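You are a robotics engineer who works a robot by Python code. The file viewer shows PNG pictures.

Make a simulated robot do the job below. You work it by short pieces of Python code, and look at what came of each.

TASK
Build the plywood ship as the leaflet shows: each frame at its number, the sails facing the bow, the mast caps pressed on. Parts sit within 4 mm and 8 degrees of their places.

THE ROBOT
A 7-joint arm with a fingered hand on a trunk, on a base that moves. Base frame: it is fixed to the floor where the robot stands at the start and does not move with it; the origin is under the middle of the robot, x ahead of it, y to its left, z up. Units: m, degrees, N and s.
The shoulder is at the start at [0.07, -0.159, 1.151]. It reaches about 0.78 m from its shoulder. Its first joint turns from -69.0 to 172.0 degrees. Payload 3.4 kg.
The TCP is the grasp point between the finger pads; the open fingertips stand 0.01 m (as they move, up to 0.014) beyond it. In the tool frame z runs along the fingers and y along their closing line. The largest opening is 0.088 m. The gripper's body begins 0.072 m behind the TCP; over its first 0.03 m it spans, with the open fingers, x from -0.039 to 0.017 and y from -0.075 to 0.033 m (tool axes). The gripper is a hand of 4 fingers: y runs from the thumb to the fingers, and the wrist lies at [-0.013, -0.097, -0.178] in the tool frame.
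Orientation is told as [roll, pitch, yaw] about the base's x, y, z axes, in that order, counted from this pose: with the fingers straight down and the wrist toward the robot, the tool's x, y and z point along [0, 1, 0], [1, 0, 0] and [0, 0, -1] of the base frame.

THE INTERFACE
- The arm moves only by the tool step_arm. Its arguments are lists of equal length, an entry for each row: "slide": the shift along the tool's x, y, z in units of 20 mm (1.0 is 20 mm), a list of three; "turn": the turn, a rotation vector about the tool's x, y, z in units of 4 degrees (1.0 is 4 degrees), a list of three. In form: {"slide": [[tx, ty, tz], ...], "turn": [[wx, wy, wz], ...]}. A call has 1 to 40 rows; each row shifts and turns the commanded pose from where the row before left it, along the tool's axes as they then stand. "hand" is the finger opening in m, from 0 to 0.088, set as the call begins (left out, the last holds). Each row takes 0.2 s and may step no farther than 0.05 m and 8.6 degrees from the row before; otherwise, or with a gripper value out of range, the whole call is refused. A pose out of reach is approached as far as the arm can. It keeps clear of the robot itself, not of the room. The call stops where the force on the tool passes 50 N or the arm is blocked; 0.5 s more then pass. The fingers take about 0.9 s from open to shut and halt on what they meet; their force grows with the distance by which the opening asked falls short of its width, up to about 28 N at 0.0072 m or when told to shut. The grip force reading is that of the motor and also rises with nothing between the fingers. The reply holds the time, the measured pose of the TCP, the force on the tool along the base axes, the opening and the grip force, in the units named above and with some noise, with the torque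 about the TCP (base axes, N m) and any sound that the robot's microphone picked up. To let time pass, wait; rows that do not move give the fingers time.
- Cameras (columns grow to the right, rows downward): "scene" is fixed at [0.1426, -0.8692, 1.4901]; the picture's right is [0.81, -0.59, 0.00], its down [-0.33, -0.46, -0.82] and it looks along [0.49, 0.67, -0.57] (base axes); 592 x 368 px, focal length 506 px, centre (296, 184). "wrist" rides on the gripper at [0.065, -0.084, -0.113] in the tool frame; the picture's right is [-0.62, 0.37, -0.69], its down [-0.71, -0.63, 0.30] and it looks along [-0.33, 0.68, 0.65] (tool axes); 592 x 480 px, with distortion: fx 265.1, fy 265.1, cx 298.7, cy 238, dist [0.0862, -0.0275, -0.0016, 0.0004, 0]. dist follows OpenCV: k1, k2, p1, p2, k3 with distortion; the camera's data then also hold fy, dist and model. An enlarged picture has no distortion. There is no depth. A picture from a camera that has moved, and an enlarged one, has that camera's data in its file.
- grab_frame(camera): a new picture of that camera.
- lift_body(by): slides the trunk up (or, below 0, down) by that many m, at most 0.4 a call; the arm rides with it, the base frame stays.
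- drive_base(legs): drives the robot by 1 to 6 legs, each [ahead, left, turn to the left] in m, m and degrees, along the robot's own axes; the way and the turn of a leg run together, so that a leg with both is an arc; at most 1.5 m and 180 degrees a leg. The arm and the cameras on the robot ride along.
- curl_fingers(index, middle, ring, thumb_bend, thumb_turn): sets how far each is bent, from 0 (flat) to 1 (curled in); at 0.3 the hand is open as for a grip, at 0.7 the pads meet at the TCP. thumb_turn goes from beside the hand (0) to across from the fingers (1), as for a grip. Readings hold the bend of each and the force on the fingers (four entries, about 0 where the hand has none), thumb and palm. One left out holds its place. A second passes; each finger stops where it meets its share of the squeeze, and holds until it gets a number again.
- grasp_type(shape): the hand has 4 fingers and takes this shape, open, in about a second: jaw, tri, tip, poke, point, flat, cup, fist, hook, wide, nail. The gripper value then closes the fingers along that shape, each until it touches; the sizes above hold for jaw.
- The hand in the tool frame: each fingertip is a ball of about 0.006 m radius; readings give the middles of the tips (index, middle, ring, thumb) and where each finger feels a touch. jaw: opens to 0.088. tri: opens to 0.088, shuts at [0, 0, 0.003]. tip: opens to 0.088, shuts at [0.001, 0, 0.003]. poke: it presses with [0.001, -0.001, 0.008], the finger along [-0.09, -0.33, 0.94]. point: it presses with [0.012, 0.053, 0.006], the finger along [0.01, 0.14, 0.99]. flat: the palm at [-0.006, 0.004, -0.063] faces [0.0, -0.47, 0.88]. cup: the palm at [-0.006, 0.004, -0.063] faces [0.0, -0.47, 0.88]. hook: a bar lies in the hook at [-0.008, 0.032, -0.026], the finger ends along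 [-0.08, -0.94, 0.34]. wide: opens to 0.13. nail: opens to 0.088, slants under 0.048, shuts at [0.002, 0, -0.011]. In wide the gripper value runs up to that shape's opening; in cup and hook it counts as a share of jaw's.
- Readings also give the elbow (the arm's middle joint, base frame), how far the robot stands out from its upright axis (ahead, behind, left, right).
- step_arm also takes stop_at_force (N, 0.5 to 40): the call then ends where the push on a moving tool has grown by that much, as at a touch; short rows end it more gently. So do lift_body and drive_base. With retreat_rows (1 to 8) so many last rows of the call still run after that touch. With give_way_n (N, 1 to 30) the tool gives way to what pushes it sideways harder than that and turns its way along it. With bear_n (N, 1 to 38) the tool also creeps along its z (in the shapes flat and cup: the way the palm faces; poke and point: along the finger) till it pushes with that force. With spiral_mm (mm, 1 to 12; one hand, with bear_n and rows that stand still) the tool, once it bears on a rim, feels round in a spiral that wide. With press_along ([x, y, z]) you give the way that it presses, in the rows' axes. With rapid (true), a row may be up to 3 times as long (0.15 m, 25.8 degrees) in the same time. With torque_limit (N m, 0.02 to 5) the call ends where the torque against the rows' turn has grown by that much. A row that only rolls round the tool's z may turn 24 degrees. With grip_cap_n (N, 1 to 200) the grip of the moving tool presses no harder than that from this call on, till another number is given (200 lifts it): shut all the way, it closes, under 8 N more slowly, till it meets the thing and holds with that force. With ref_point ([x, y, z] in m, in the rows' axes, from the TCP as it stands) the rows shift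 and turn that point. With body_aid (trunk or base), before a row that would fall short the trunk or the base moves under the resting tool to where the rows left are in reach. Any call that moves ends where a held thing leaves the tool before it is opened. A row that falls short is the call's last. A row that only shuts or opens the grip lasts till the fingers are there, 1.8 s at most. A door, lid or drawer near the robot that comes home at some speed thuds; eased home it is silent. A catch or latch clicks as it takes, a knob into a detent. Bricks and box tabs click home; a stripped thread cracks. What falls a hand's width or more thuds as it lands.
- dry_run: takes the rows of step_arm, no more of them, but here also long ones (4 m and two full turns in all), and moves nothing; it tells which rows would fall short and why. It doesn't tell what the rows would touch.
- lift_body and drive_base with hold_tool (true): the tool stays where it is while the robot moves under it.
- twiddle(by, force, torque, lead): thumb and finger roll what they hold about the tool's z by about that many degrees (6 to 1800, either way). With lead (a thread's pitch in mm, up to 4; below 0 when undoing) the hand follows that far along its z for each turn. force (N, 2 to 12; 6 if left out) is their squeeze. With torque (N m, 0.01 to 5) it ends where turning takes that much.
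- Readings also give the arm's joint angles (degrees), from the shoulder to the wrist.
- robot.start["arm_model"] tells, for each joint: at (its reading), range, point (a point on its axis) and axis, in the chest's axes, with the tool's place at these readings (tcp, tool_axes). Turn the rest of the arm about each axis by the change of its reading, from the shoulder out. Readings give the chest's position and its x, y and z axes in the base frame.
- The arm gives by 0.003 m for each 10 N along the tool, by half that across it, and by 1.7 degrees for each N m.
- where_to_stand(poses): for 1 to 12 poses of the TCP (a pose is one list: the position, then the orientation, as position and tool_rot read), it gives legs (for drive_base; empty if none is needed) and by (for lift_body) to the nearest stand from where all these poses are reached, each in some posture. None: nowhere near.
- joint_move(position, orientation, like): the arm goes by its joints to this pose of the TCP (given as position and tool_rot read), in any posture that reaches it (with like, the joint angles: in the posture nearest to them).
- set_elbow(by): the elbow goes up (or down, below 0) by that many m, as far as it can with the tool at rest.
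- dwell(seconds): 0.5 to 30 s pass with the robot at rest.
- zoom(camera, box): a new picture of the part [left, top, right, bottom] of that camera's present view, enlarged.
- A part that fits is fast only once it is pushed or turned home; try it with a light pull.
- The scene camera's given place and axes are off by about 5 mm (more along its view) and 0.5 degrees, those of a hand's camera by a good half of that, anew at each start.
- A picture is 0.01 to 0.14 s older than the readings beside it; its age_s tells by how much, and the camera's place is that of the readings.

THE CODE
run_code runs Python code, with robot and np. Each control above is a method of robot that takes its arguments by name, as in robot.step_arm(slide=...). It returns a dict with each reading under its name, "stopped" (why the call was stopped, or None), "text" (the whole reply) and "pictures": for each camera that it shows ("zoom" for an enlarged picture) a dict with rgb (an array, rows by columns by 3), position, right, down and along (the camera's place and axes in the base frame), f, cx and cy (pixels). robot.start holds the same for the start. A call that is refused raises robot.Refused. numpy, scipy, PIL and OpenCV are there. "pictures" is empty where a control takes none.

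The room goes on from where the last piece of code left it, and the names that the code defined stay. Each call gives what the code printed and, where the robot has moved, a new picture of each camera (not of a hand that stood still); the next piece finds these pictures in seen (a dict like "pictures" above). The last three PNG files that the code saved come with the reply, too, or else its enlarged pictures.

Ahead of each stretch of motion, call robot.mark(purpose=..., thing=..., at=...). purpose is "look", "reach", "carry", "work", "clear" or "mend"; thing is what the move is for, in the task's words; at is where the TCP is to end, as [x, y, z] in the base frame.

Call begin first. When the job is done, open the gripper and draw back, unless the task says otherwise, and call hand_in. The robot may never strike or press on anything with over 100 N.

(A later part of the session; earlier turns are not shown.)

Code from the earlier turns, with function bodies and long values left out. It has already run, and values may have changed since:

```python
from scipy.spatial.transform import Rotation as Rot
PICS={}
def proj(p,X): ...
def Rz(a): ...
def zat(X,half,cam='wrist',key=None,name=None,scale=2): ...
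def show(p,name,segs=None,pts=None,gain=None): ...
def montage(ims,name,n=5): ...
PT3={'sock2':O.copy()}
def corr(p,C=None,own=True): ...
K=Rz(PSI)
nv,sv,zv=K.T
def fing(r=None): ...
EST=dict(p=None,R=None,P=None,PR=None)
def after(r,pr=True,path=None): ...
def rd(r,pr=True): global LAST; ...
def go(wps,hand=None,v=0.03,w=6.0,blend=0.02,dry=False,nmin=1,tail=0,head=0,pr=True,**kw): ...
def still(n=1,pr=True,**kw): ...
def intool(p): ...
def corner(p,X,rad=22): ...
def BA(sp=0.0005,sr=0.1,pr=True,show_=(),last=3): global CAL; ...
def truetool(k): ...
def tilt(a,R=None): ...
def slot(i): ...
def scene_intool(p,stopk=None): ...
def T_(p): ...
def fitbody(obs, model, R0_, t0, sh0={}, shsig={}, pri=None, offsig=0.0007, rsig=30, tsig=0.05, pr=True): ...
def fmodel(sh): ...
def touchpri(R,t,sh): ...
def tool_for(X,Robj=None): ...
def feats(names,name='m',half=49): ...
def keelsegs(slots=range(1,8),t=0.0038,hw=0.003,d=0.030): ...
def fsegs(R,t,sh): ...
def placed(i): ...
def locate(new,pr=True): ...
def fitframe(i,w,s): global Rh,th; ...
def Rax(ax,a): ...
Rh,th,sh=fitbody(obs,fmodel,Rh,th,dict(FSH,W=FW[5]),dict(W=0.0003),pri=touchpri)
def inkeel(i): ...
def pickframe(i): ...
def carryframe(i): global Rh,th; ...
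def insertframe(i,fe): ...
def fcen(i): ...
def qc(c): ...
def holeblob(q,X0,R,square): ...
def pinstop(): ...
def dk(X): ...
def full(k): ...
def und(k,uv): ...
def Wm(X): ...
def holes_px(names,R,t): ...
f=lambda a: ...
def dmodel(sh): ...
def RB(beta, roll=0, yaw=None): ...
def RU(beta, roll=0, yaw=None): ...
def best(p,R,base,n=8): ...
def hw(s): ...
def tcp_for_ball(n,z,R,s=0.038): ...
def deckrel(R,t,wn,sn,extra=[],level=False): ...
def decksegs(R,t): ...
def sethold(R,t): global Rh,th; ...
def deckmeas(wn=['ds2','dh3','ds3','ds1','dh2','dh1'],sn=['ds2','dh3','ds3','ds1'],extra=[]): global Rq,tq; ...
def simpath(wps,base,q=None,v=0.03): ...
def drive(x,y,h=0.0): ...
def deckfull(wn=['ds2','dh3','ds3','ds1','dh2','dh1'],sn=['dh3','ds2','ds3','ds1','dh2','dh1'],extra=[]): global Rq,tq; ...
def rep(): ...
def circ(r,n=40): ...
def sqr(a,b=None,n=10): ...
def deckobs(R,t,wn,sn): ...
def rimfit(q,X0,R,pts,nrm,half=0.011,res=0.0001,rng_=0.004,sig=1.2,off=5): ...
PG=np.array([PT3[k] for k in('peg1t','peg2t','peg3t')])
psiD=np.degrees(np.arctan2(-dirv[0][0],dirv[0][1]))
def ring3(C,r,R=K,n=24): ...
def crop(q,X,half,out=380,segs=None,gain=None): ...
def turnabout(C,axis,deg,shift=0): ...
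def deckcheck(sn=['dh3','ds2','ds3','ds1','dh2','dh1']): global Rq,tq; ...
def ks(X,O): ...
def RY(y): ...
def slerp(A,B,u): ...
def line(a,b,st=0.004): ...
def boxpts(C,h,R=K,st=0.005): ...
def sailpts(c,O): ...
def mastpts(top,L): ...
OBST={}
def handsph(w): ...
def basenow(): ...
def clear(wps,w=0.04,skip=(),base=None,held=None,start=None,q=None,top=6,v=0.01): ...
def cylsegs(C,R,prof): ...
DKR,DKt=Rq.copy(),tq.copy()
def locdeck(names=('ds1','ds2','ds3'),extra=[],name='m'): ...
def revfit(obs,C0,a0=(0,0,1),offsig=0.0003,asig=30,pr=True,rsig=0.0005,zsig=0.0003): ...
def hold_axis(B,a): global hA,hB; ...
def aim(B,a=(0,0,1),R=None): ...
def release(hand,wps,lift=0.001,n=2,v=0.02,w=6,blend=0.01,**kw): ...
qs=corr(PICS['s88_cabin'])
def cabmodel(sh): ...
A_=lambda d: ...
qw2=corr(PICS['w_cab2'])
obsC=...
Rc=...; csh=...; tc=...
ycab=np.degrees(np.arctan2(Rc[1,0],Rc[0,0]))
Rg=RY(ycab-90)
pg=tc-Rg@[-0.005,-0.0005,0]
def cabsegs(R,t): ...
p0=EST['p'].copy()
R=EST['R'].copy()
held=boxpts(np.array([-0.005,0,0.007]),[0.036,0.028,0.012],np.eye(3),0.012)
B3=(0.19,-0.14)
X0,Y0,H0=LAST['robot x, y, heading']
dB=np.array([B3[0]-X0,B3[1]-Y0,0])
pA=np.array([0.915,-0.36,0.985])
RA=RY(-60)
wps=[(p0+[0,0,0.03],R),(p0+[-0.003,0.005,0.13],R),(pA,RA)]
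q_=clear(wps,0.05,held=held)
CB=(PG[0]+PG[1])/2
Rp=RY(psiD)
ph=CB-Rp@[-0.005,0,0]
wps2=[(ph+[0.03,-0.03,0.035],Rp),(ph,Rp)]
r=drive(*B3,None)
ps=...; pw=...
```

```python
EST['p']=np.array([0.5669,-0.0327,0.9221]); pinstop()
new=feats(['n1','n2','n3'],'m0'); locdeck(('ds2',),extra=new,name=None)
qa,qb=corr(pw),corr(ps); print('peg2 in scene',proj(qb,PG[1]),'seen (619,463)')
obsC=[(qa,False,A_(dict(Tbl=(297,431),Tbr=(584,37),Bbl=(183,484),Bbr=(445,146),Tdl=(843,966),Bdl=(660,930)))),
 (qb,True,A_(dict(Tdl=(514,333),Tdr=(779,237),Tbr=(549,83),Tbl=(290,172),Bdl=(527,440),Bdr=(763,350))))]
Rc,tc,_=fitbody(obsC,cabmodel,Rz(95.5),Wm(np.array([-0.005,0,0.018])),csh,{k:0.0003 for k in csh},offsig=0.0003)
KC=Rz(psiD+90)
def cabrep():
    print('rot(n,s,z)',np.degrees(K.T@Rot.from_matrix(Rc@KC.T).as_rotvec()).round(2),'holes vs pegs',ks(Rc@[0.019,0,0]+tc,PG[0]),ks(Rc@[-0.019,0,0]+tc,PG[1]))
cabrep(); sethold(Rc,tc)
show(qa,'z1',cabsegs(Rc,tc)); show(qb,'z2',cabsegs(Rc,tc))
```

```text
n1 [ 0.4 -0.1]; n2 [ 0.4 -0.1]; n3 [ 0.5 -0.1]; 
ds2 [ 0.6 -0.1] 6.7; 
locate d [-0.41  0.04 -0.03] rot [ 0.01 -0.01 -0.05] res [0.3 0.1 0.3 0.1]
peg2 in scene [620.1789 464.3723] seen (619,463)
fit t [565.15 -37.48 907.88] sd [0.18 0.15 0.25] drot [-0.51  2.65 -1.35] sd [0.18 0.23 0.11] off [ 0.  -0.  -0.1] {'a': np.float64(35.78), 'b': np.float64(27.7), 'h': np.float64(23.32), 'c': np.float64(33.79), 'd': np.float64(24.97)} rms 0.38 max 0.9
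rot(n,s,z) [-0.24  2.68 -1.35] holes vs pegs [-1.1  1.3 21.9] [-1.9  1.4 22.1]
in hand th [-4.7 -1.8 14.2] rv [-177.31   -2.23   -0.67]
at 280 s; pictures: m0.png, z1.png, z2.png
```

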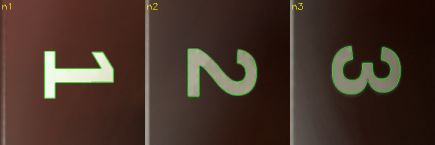

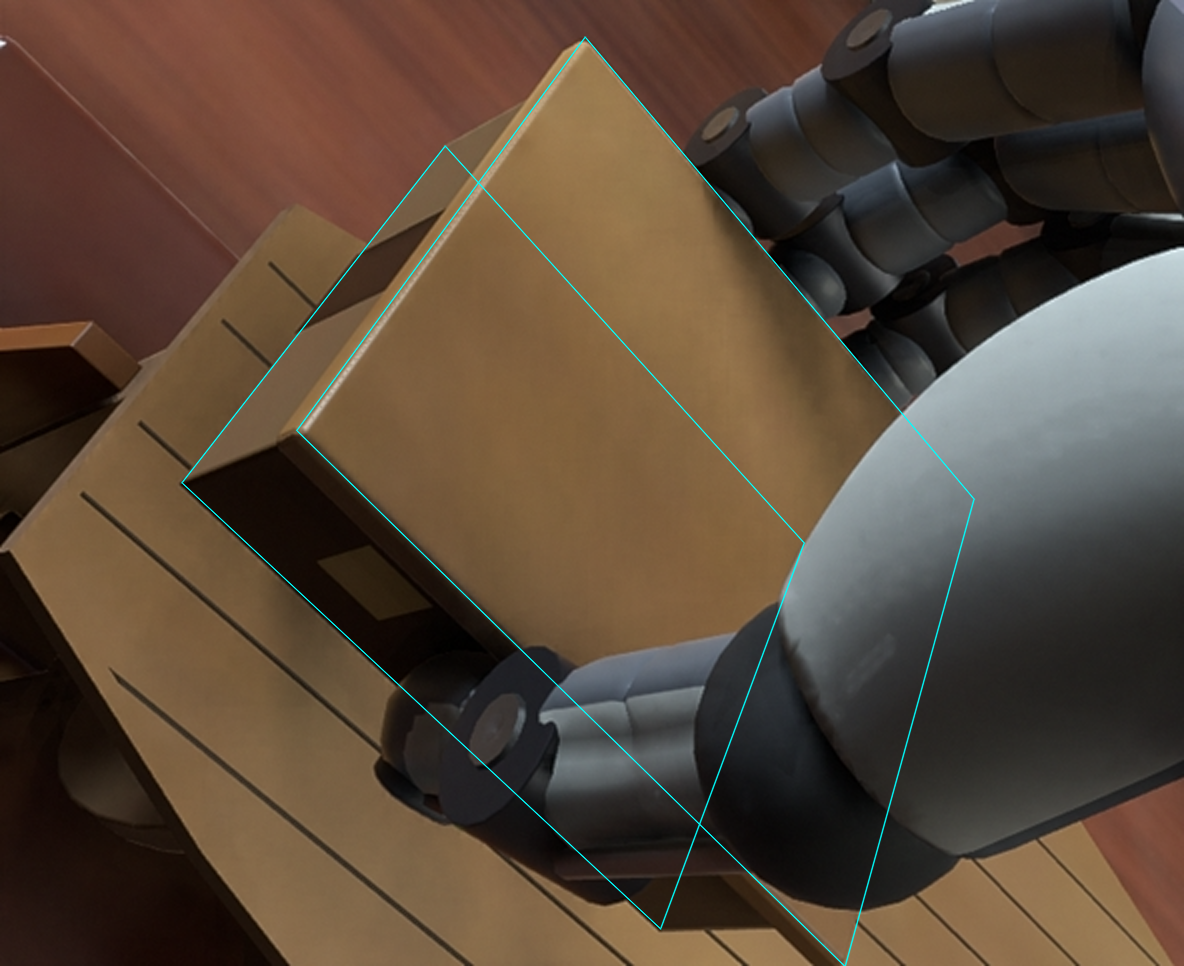

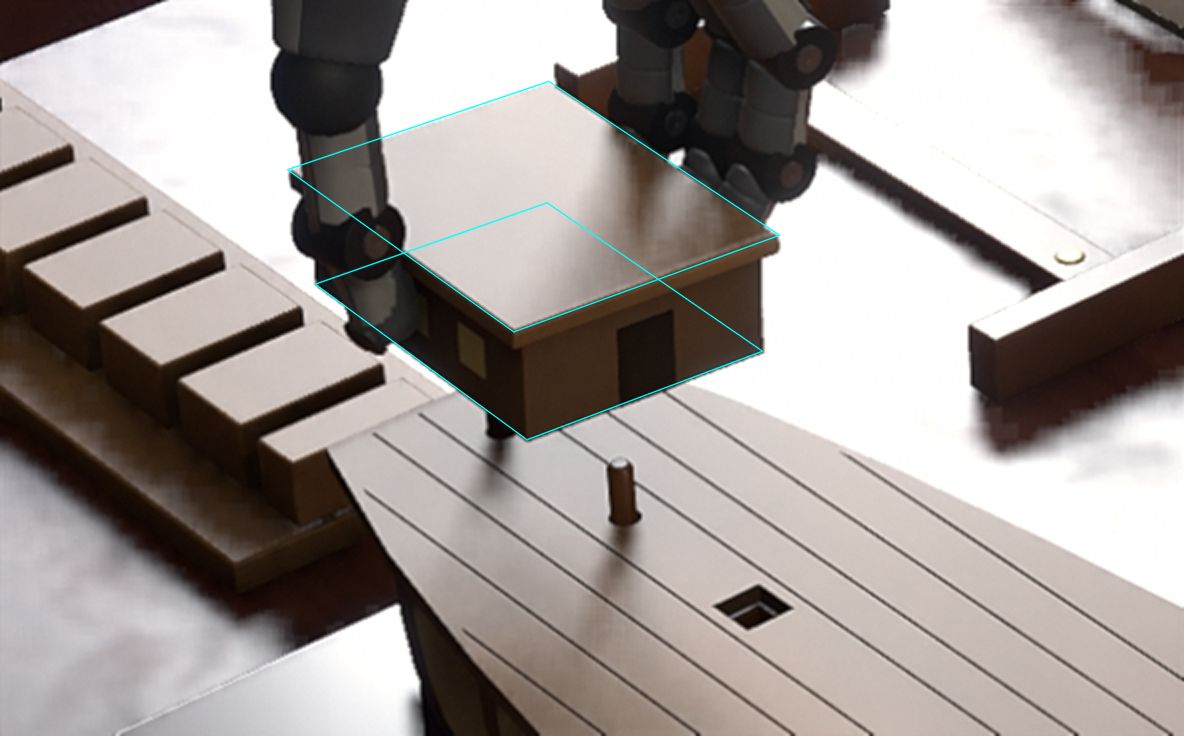

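```python
CB=(PG[0]+PG[1])/2-nv*0.00015
w=tool_for(CB+[0,0,0.003],KC); go([w],v=0.008,w=2); fing()
def locship(nums=('n1','n2','n3'),holes=('ds2',)):
    pinstop(); new=feats(list(nums),None); locdeck(holes,extra=new,name=None)
locship()
Rc,tc=EST['R']@Rh,Wm(th); cabrep()
pw=zat(tc+[0,0,0.012],105,'wrist'); ps=zat(tc,49,'scene'); qa,qb=corr(pw),corr(ps)
montage([crop(q_,tc+[0,0,0.01],0.05,590,cabsegs(Rc,tc)) for q_ in(qa,qb)],'z1',2)
```

```text
t 281.5 stop:  | F [-0.1, -0.2, 0.1] M [0.04, -0.02, 0.0] w 0.0451 gf 10.1 ff [6.4, 3.0, 1.2, 0.1, 10.9, 0.0] q [132, -11, 48, 123, -119, -51, 138]
   extra {'touch': [[0.006, 0.0267, -0.0019], [-0.0094, 0.024, 0.0023], [-0.0229, 0.0261, -0.0042], [0.0012, -0.0275, -0.0023]]}
    w105 est [ 0.5673 -0.034   0.903 ] [ 0.35 -2.7   6.97] inn [ 0.9 -0.5 -0.5]
   tips [[0.0052, 0.0281, 0.0029], [-0.0103, 0.0285, 0.0032], [-0.0232, 0.029, -0.0002], [0.0007, -0.0301, 0.0015]] ff [6.4, 3.0, 1.2, 0.1, 10.9, 0.0] {'touch': [[0.006, 0.0267, -0.0019], [-0.0094, 0.024, 0.0023], [-0.0229, 0.0261, -0.0042], [0.0012, -0.0275, -0.0023]]}
n1 [0.1 0.4]; n2 [-0.1  0.3]; n3 [-0.2  0.3]; 
ds2 [-0.2 -0.1] 6.6; 
locate d [ 0.08 -0.33 -0.29] rot [-0.02  0.02  0.11] res [0.4 0.9 0.1 0.4]
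rot(n,s,z) [-0.07  0.    0.15] holes vs pegs [-0.  -0.5  2.6] [ 0.1 -0.4  2.6]
at 281 s; pictures: scene, wrist, z1.png
```

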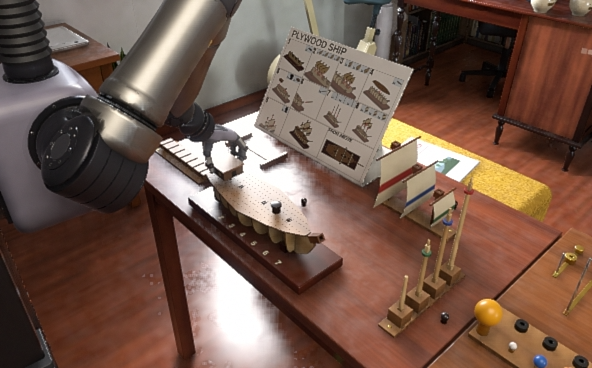

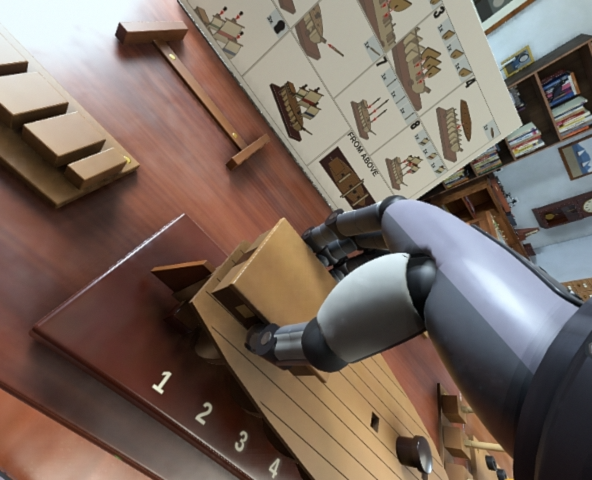

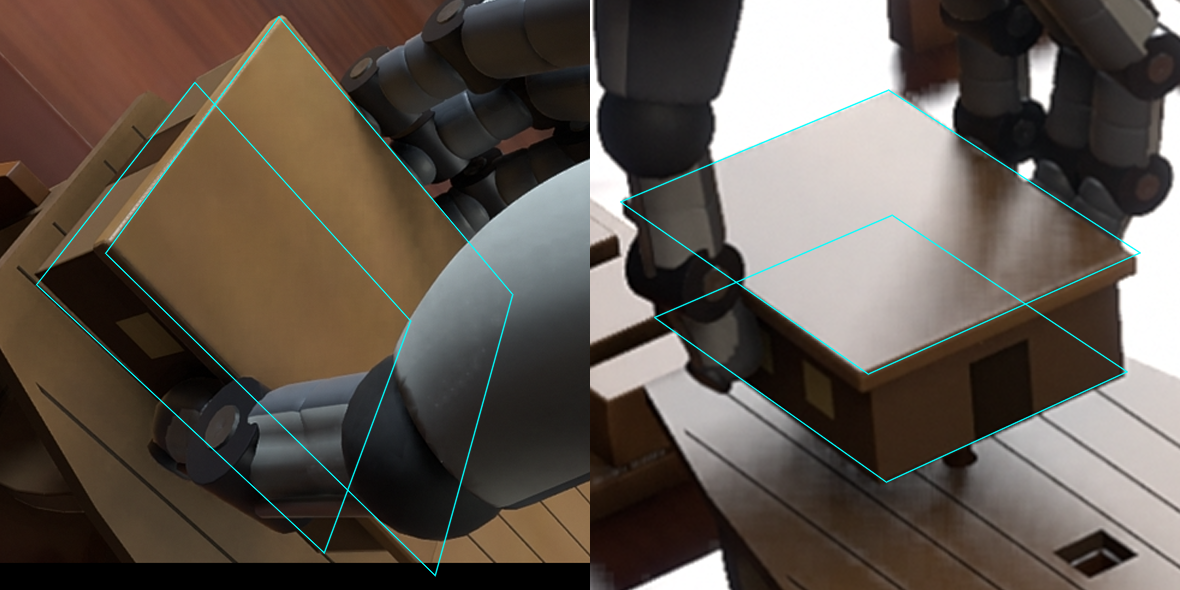

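```python
show(pw,'z1'); show(ps,'z2')
```

```text
at 281 s; pictures: z1.png, z2.png
```

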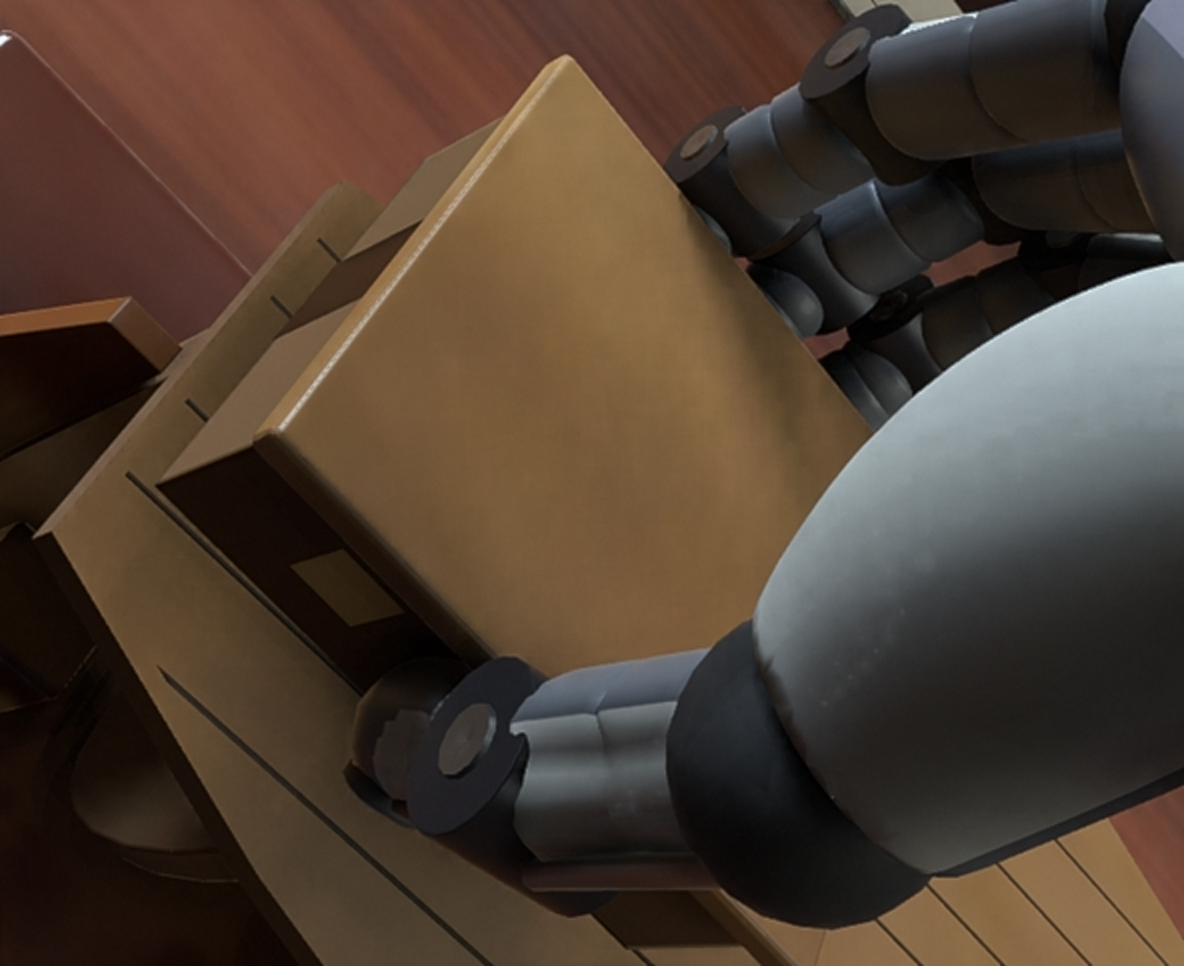

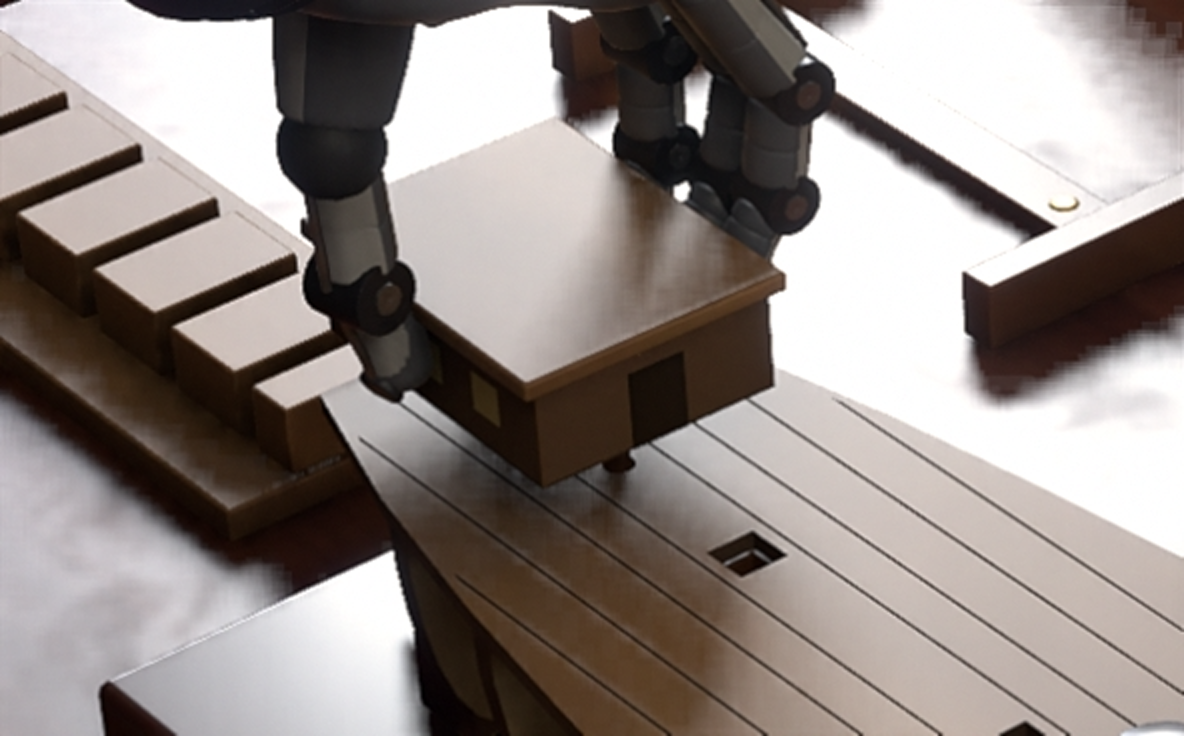

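```python
obsC=[(qa,False,A_(dict(Tbl=(273,432),Tbr=(566,52),Bbl=(159,483),Bbr=(424,160),Bdl=(626,948)))),
 (qb,True,A_(dict(Tdl=(527,385),Tdr=(785,274),Tbr=(562,117),Tbl=(301,219),Bdl=(543,487),Bdr=(775,384))))]
Rc,tc,_=fitbody(obsC,cabmodel,Rc,tc,csh,{k:0.0003 for k in csh},offsig=0.0003); cabrep(); sethold(Rc,tc)
w1=tool_for(CB+[0,0,0.0015],KC); w2=tool_for(CB+[0,0,-0.013],KC)
go([w1,w2],v=0.002,w=0.6,blend=0.001,stop_at_force=2.5); fing()
locship()
Rc,tc=EST['R']@Rh,Wm(th); cabrep()
pw=zat(tc+[0,0,0.012],105,'wrist'); ps=zat(tc,49,'scene'); qa,qb=corr(pw),corr(ps)
montage([crop(q_,tc+[0,0,0.01],0.05,590,cabsegs(Rc,tc)) for q_ in(qa,qb)],'z1',2)
```

```text
fit t [567.11 -38.41 888.3 ] sd [0.22 0.15 0.26] drot [ 0.26  0.33 -1.34] sd [0.19 0.24 0.12] off [-0.  -0.  -0.1] {'a': np.float64(35.62), 'b': np.float64(27.86), 'h': np.float64(23.29), 'c': np.float64(33.85), 'd': np.float64(24.91)} rms 0.73 max 1.7
rot(n,s,z) [ 0.22  0.31 -1.19] holes vs pegs [0.7 0.1 2.5] [0.  0.3 2.4]
in hand th [-4.1 -1.4 14.4] rv [-176.98   -4.3    -0.26]
t 283.3 stop: stopped in row 6: the force on the tool changed by as much as was asked; the commanded pos | F [1.4, -0.3, -0.3] M [-0.02, -0.01, 0.05] w 0.0448 gf 9.7 ff [6.4, 3.1, 1.7, 0.0, 10.6, 0.1] q [132, -11, 48, 123, -121, -51, 138]
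   extra {'touch': [[0.0058, 0.0247, -0.0006], [-0.009, 0.0234, 0.0026], [-0.0225, 0.0272, -0.0042], [-0.0013, -0.0269, -0.0021]]}
    w106 est [ 0.5665 -0.0346  0.9003] [ 0.06 -2.98  8.28] inn [-1.2  0.   0. ]
   tips [[0.006, 0.0277, 0.0023], [-0.0103, 0.0285, 0.0032], [-0.0232, 0.029, -0.0002], [-0.0009, -0.0298, 0.0019]] ff [6.4, 3.1, 1.7, 0.0, 10.6, 0.1] {'touch': [[0.0058, 0.0247, -0.0006], [-0.009, 0.0234, 0.0026], [-0.0225, 0.0272, -0.0042], [-0.0013, -0.0269, -0.0021]]}
n1 [1.3 0.6]; n2 [1.3 0.6]; n3 [1.3 0.6]; 
ds2 [1.5 0.2] 6.7; 
locate d [-1.17 -0.69 -0.21] rot [-0.01  0.02 -0.02] res [0.3 0.2 0.1 0.2]
rot(n,s,z) [-0.04  0.01 -0.03] holes vs pegs [-1.6 -0.6 -0.2] [-1.6 -0.5 -0.2]
at 283 s; pictures: scene, wrist, z1.png
```

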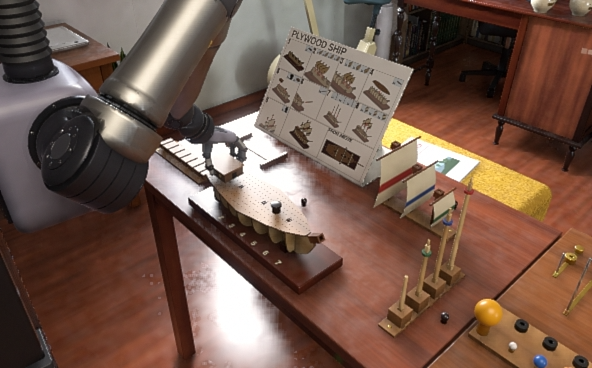

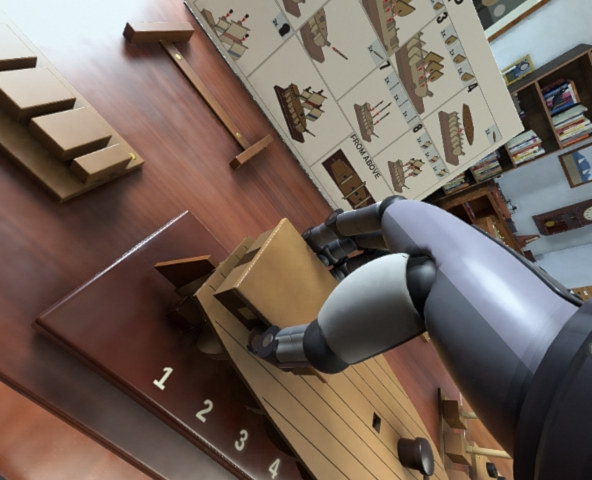

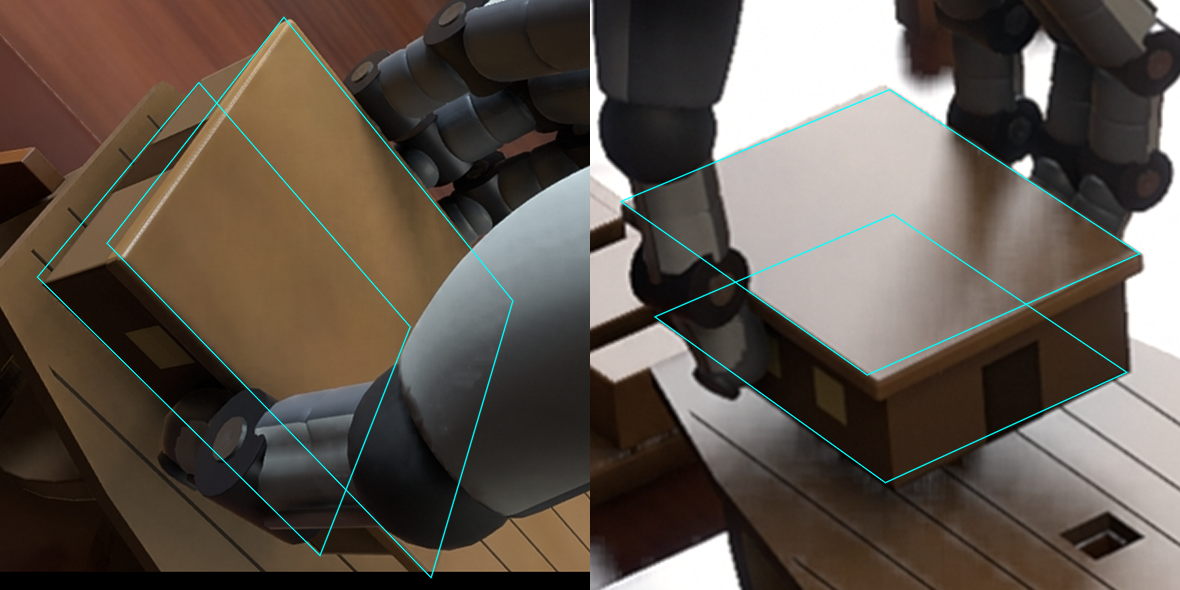

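```python
show(pw,'z1'); show(ps,'z2')
```

```text
at 283 s; pictures: z1.png, z2.png
```

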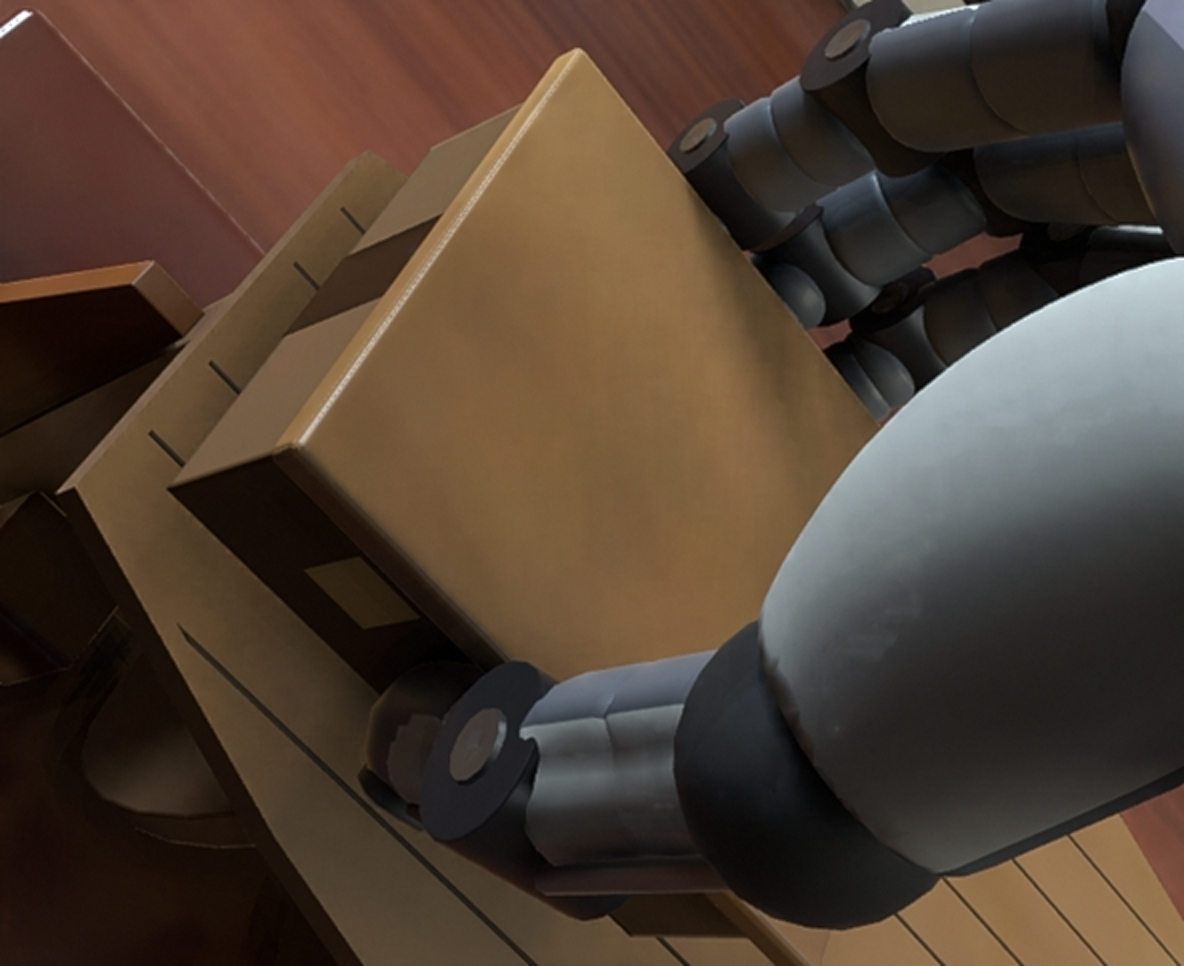

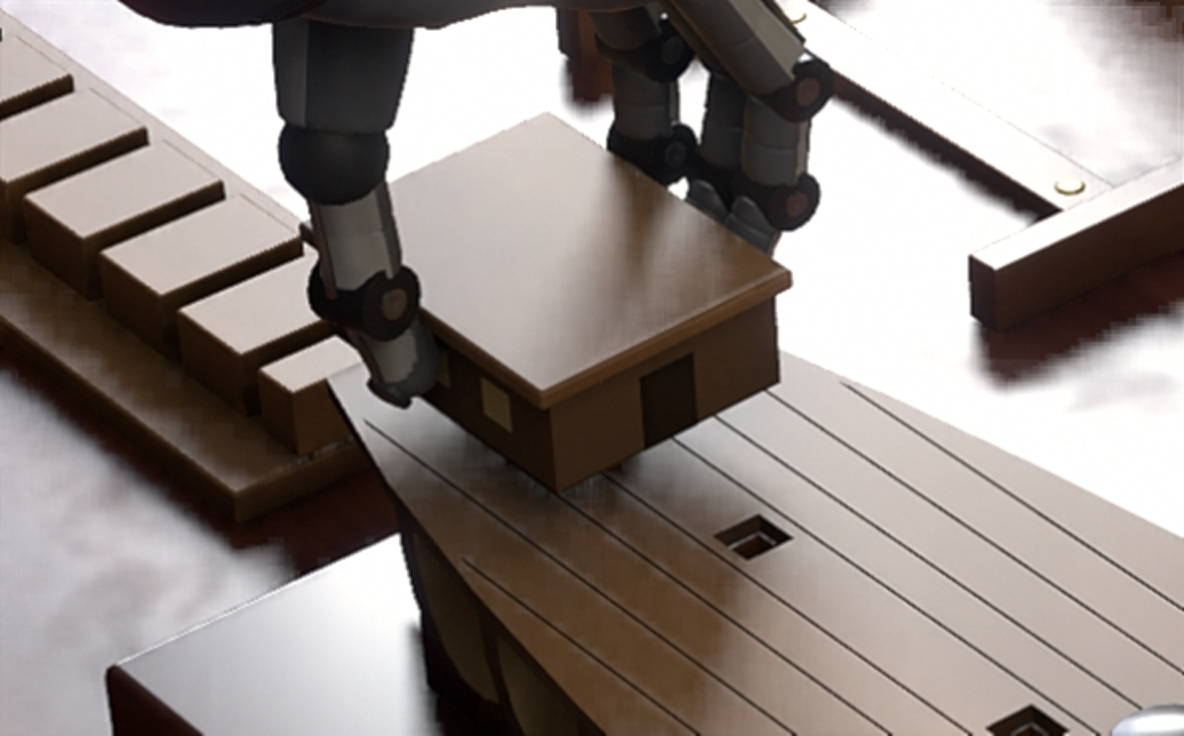

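```python
obsC=[(qa,False,A_(dict(Tbl=(295,446),Tbr=(579,45),Bbl=(169,488),Bbr=(432,148),Bdl=(632,936)))),
 (qb,True,A_(dict(Tdl=(542,391),Tdr=(792,272),Tbr=(549,110),Tbl=(298,223),Bdl=(557,493),Bdr=(781,381))))]
Rc,tc,_=fitbody(obsC,cabmodel,Rc,tc,csh,{k:0.0003 for k in csh},offsig=0.0003); cabrep()
```

```text
fit t [565.39 -39.65 886.21] sd [0.22 0.15 0.26] drot [ 1.94 -0.4   1.65] sd [0.19 0.24 0.12] off [-0.1 -0.  -0.1] {'a': np.float64(35.69), 'b': np.float64(27.79), 'h': np.float64(23.48), 'c': np.float64(33.9), 'd': np.float64(25.0)} rms 0.42 max 0.9
rot(n,s,z) [ 1.84 -0.58  1.62] holes vs pegs [-2.  -0.9  1. ] [-0.9 -0.8 -0.3]
at 283 s; pictures: none, as the robot has not moved
```

```python
w1=turnabout(tc,[0,0,1],-0.9,nv*0.0014+sv*0.0008+np.array([0,0,0.0003]))
go([w1,(w1[0]+[0,0,-0.0135],w1[1])],v=0.0015,w=0.6,blend=0.0005,stop_at_force=3); fing()
locship()
Rc,tc=EST['R']@Rh,Wm(th); cabrep()
pw=zat(tc+[0,0,0.012],105,'wrist'); ps=zat(tc,49,'scene'); qa,qb=corr(pw),corr(ps)
show(qa,'z1'); show(qb,'z2',cabsegs(KC,CB*[1,1,0]+[0,0,DKt[2]]))
```

```text
t 286.4 stop:  | F [0.1, 0.7, 1.8] M [0.0, 0.02, 0.0] w 0.0448 gf 9.6 ff [6.4, 2.9, 1.2, 0.0, 10.5, 0.0] q [127, -10, 48, 122, -122, -55, 138]
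   extra {'touch': [[0.0058, 0.0259, 0.0], [-0.0094, 0.0238, 0.0034], [-0.0237, 0.026, -0.0044], [0.0005, -0.0263, -0.0015]]}
    w107 est [ 0.5668 -0.0344  0.8871] [ 0.02 -2.98  7.31] inn [ 0.3 -0.1  1.8]
   tips [[0.006, 0.0277, 0.0023], [-0.0103, 0.0285, 0.0032], [-0.0225, 0.028, 0.0011], [0.0, -0.0306, 0.0019]] ff [6.4, 2.9, 1.2, 0.0, 10.5, 0.0] {'touch': [[0.0058, 0.0259, 0.0], [-0.0094, 0.0238, 0.0034], [-0.0237, 0.026, -0.0044], [0.0005, -0.0263, -0.0015]]}
n1 [-0.1  0.4]; n2 [-0.1  0.7]; n3 [-0.1  0.9]; 
ds2 [-0.3  1.6] 6.0; 
locate d [-0.13 -0.25  0.73] rot [-0.03 -0.01 -0.04] res [0.3 0.3 0.1 0.3]
rot(n,s,z) [-0.11 -0.01 -1.01] holes vs pegs [  0.   -0.1 -12.4] [ -0.6   0.  -12.4]
at 286 s; pictures: scene, wrist, z1.png, z2.png
```

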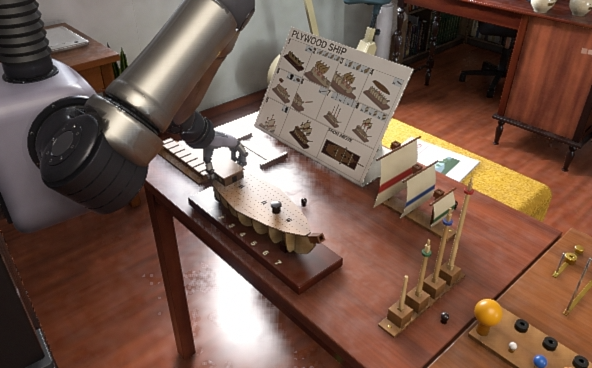

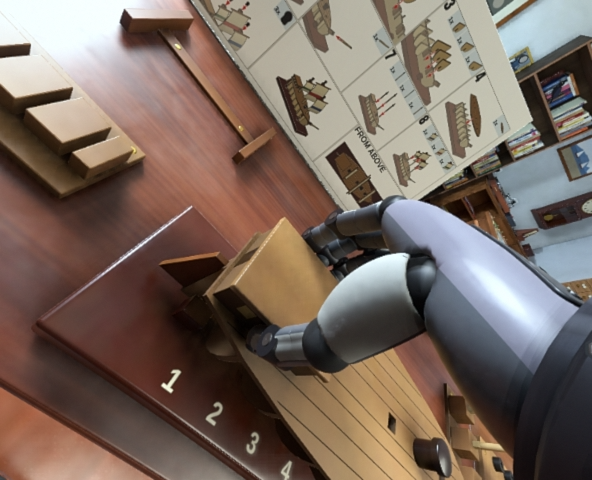

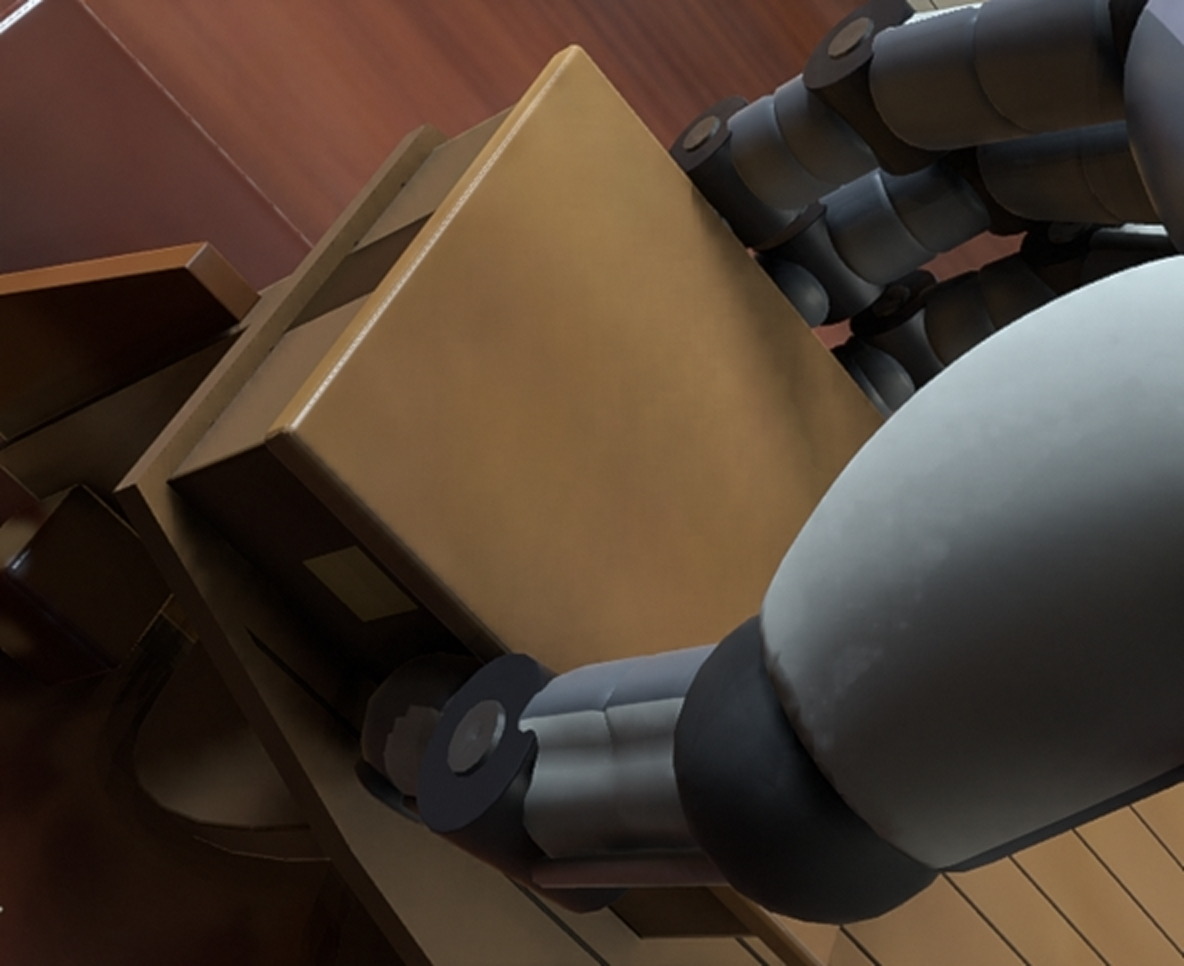

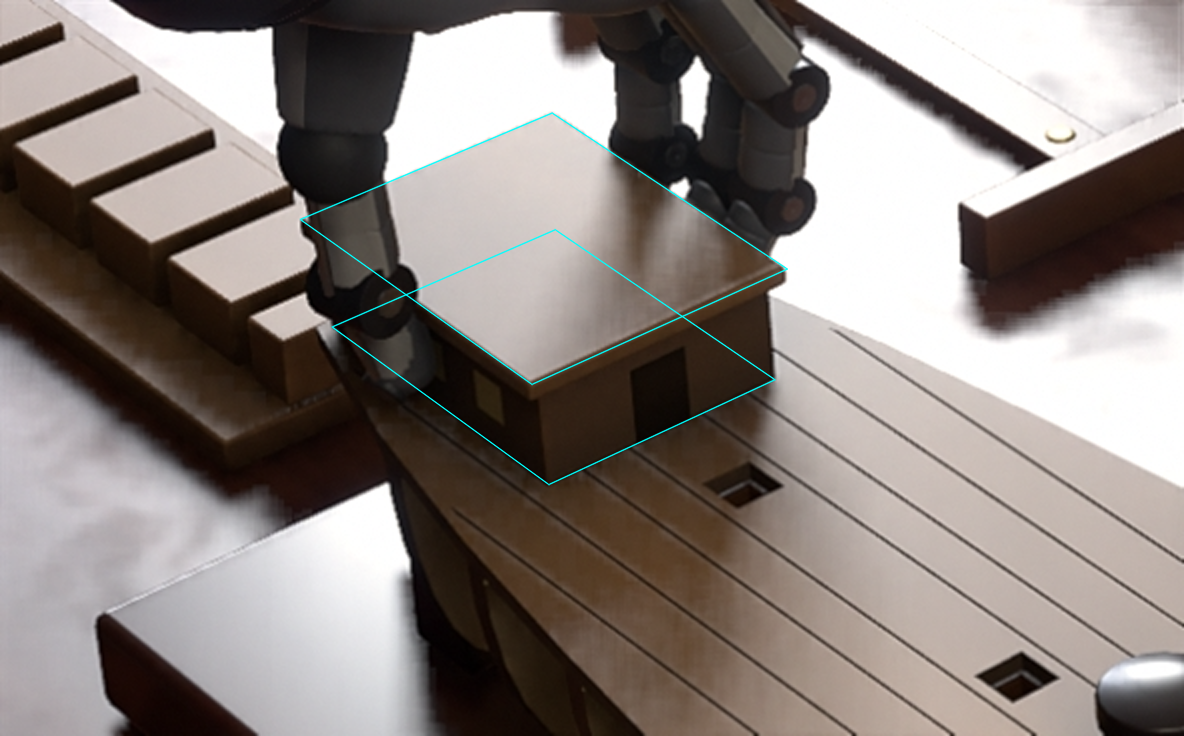

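```python
OBST['cabin']=boxpts(CB*[1,1,0]+[0,0,DKt[2]+0.012],[0.036,0.0277,0.012],KC)
show(PICS['w56_bow'],'z1',gain=0.7)
p=zat(np.array([0.597,-0.337,0.885]),49,'scene','s107_bow'); show(p,'z2',gain=0.7)
p=zat(PT3['bsp']-[0,0,0.045],49,'scene','s107_bsp'); show(p,'z3')
```

```text
at 286 s; pictures: z1.png, z2.png, z3.png
```

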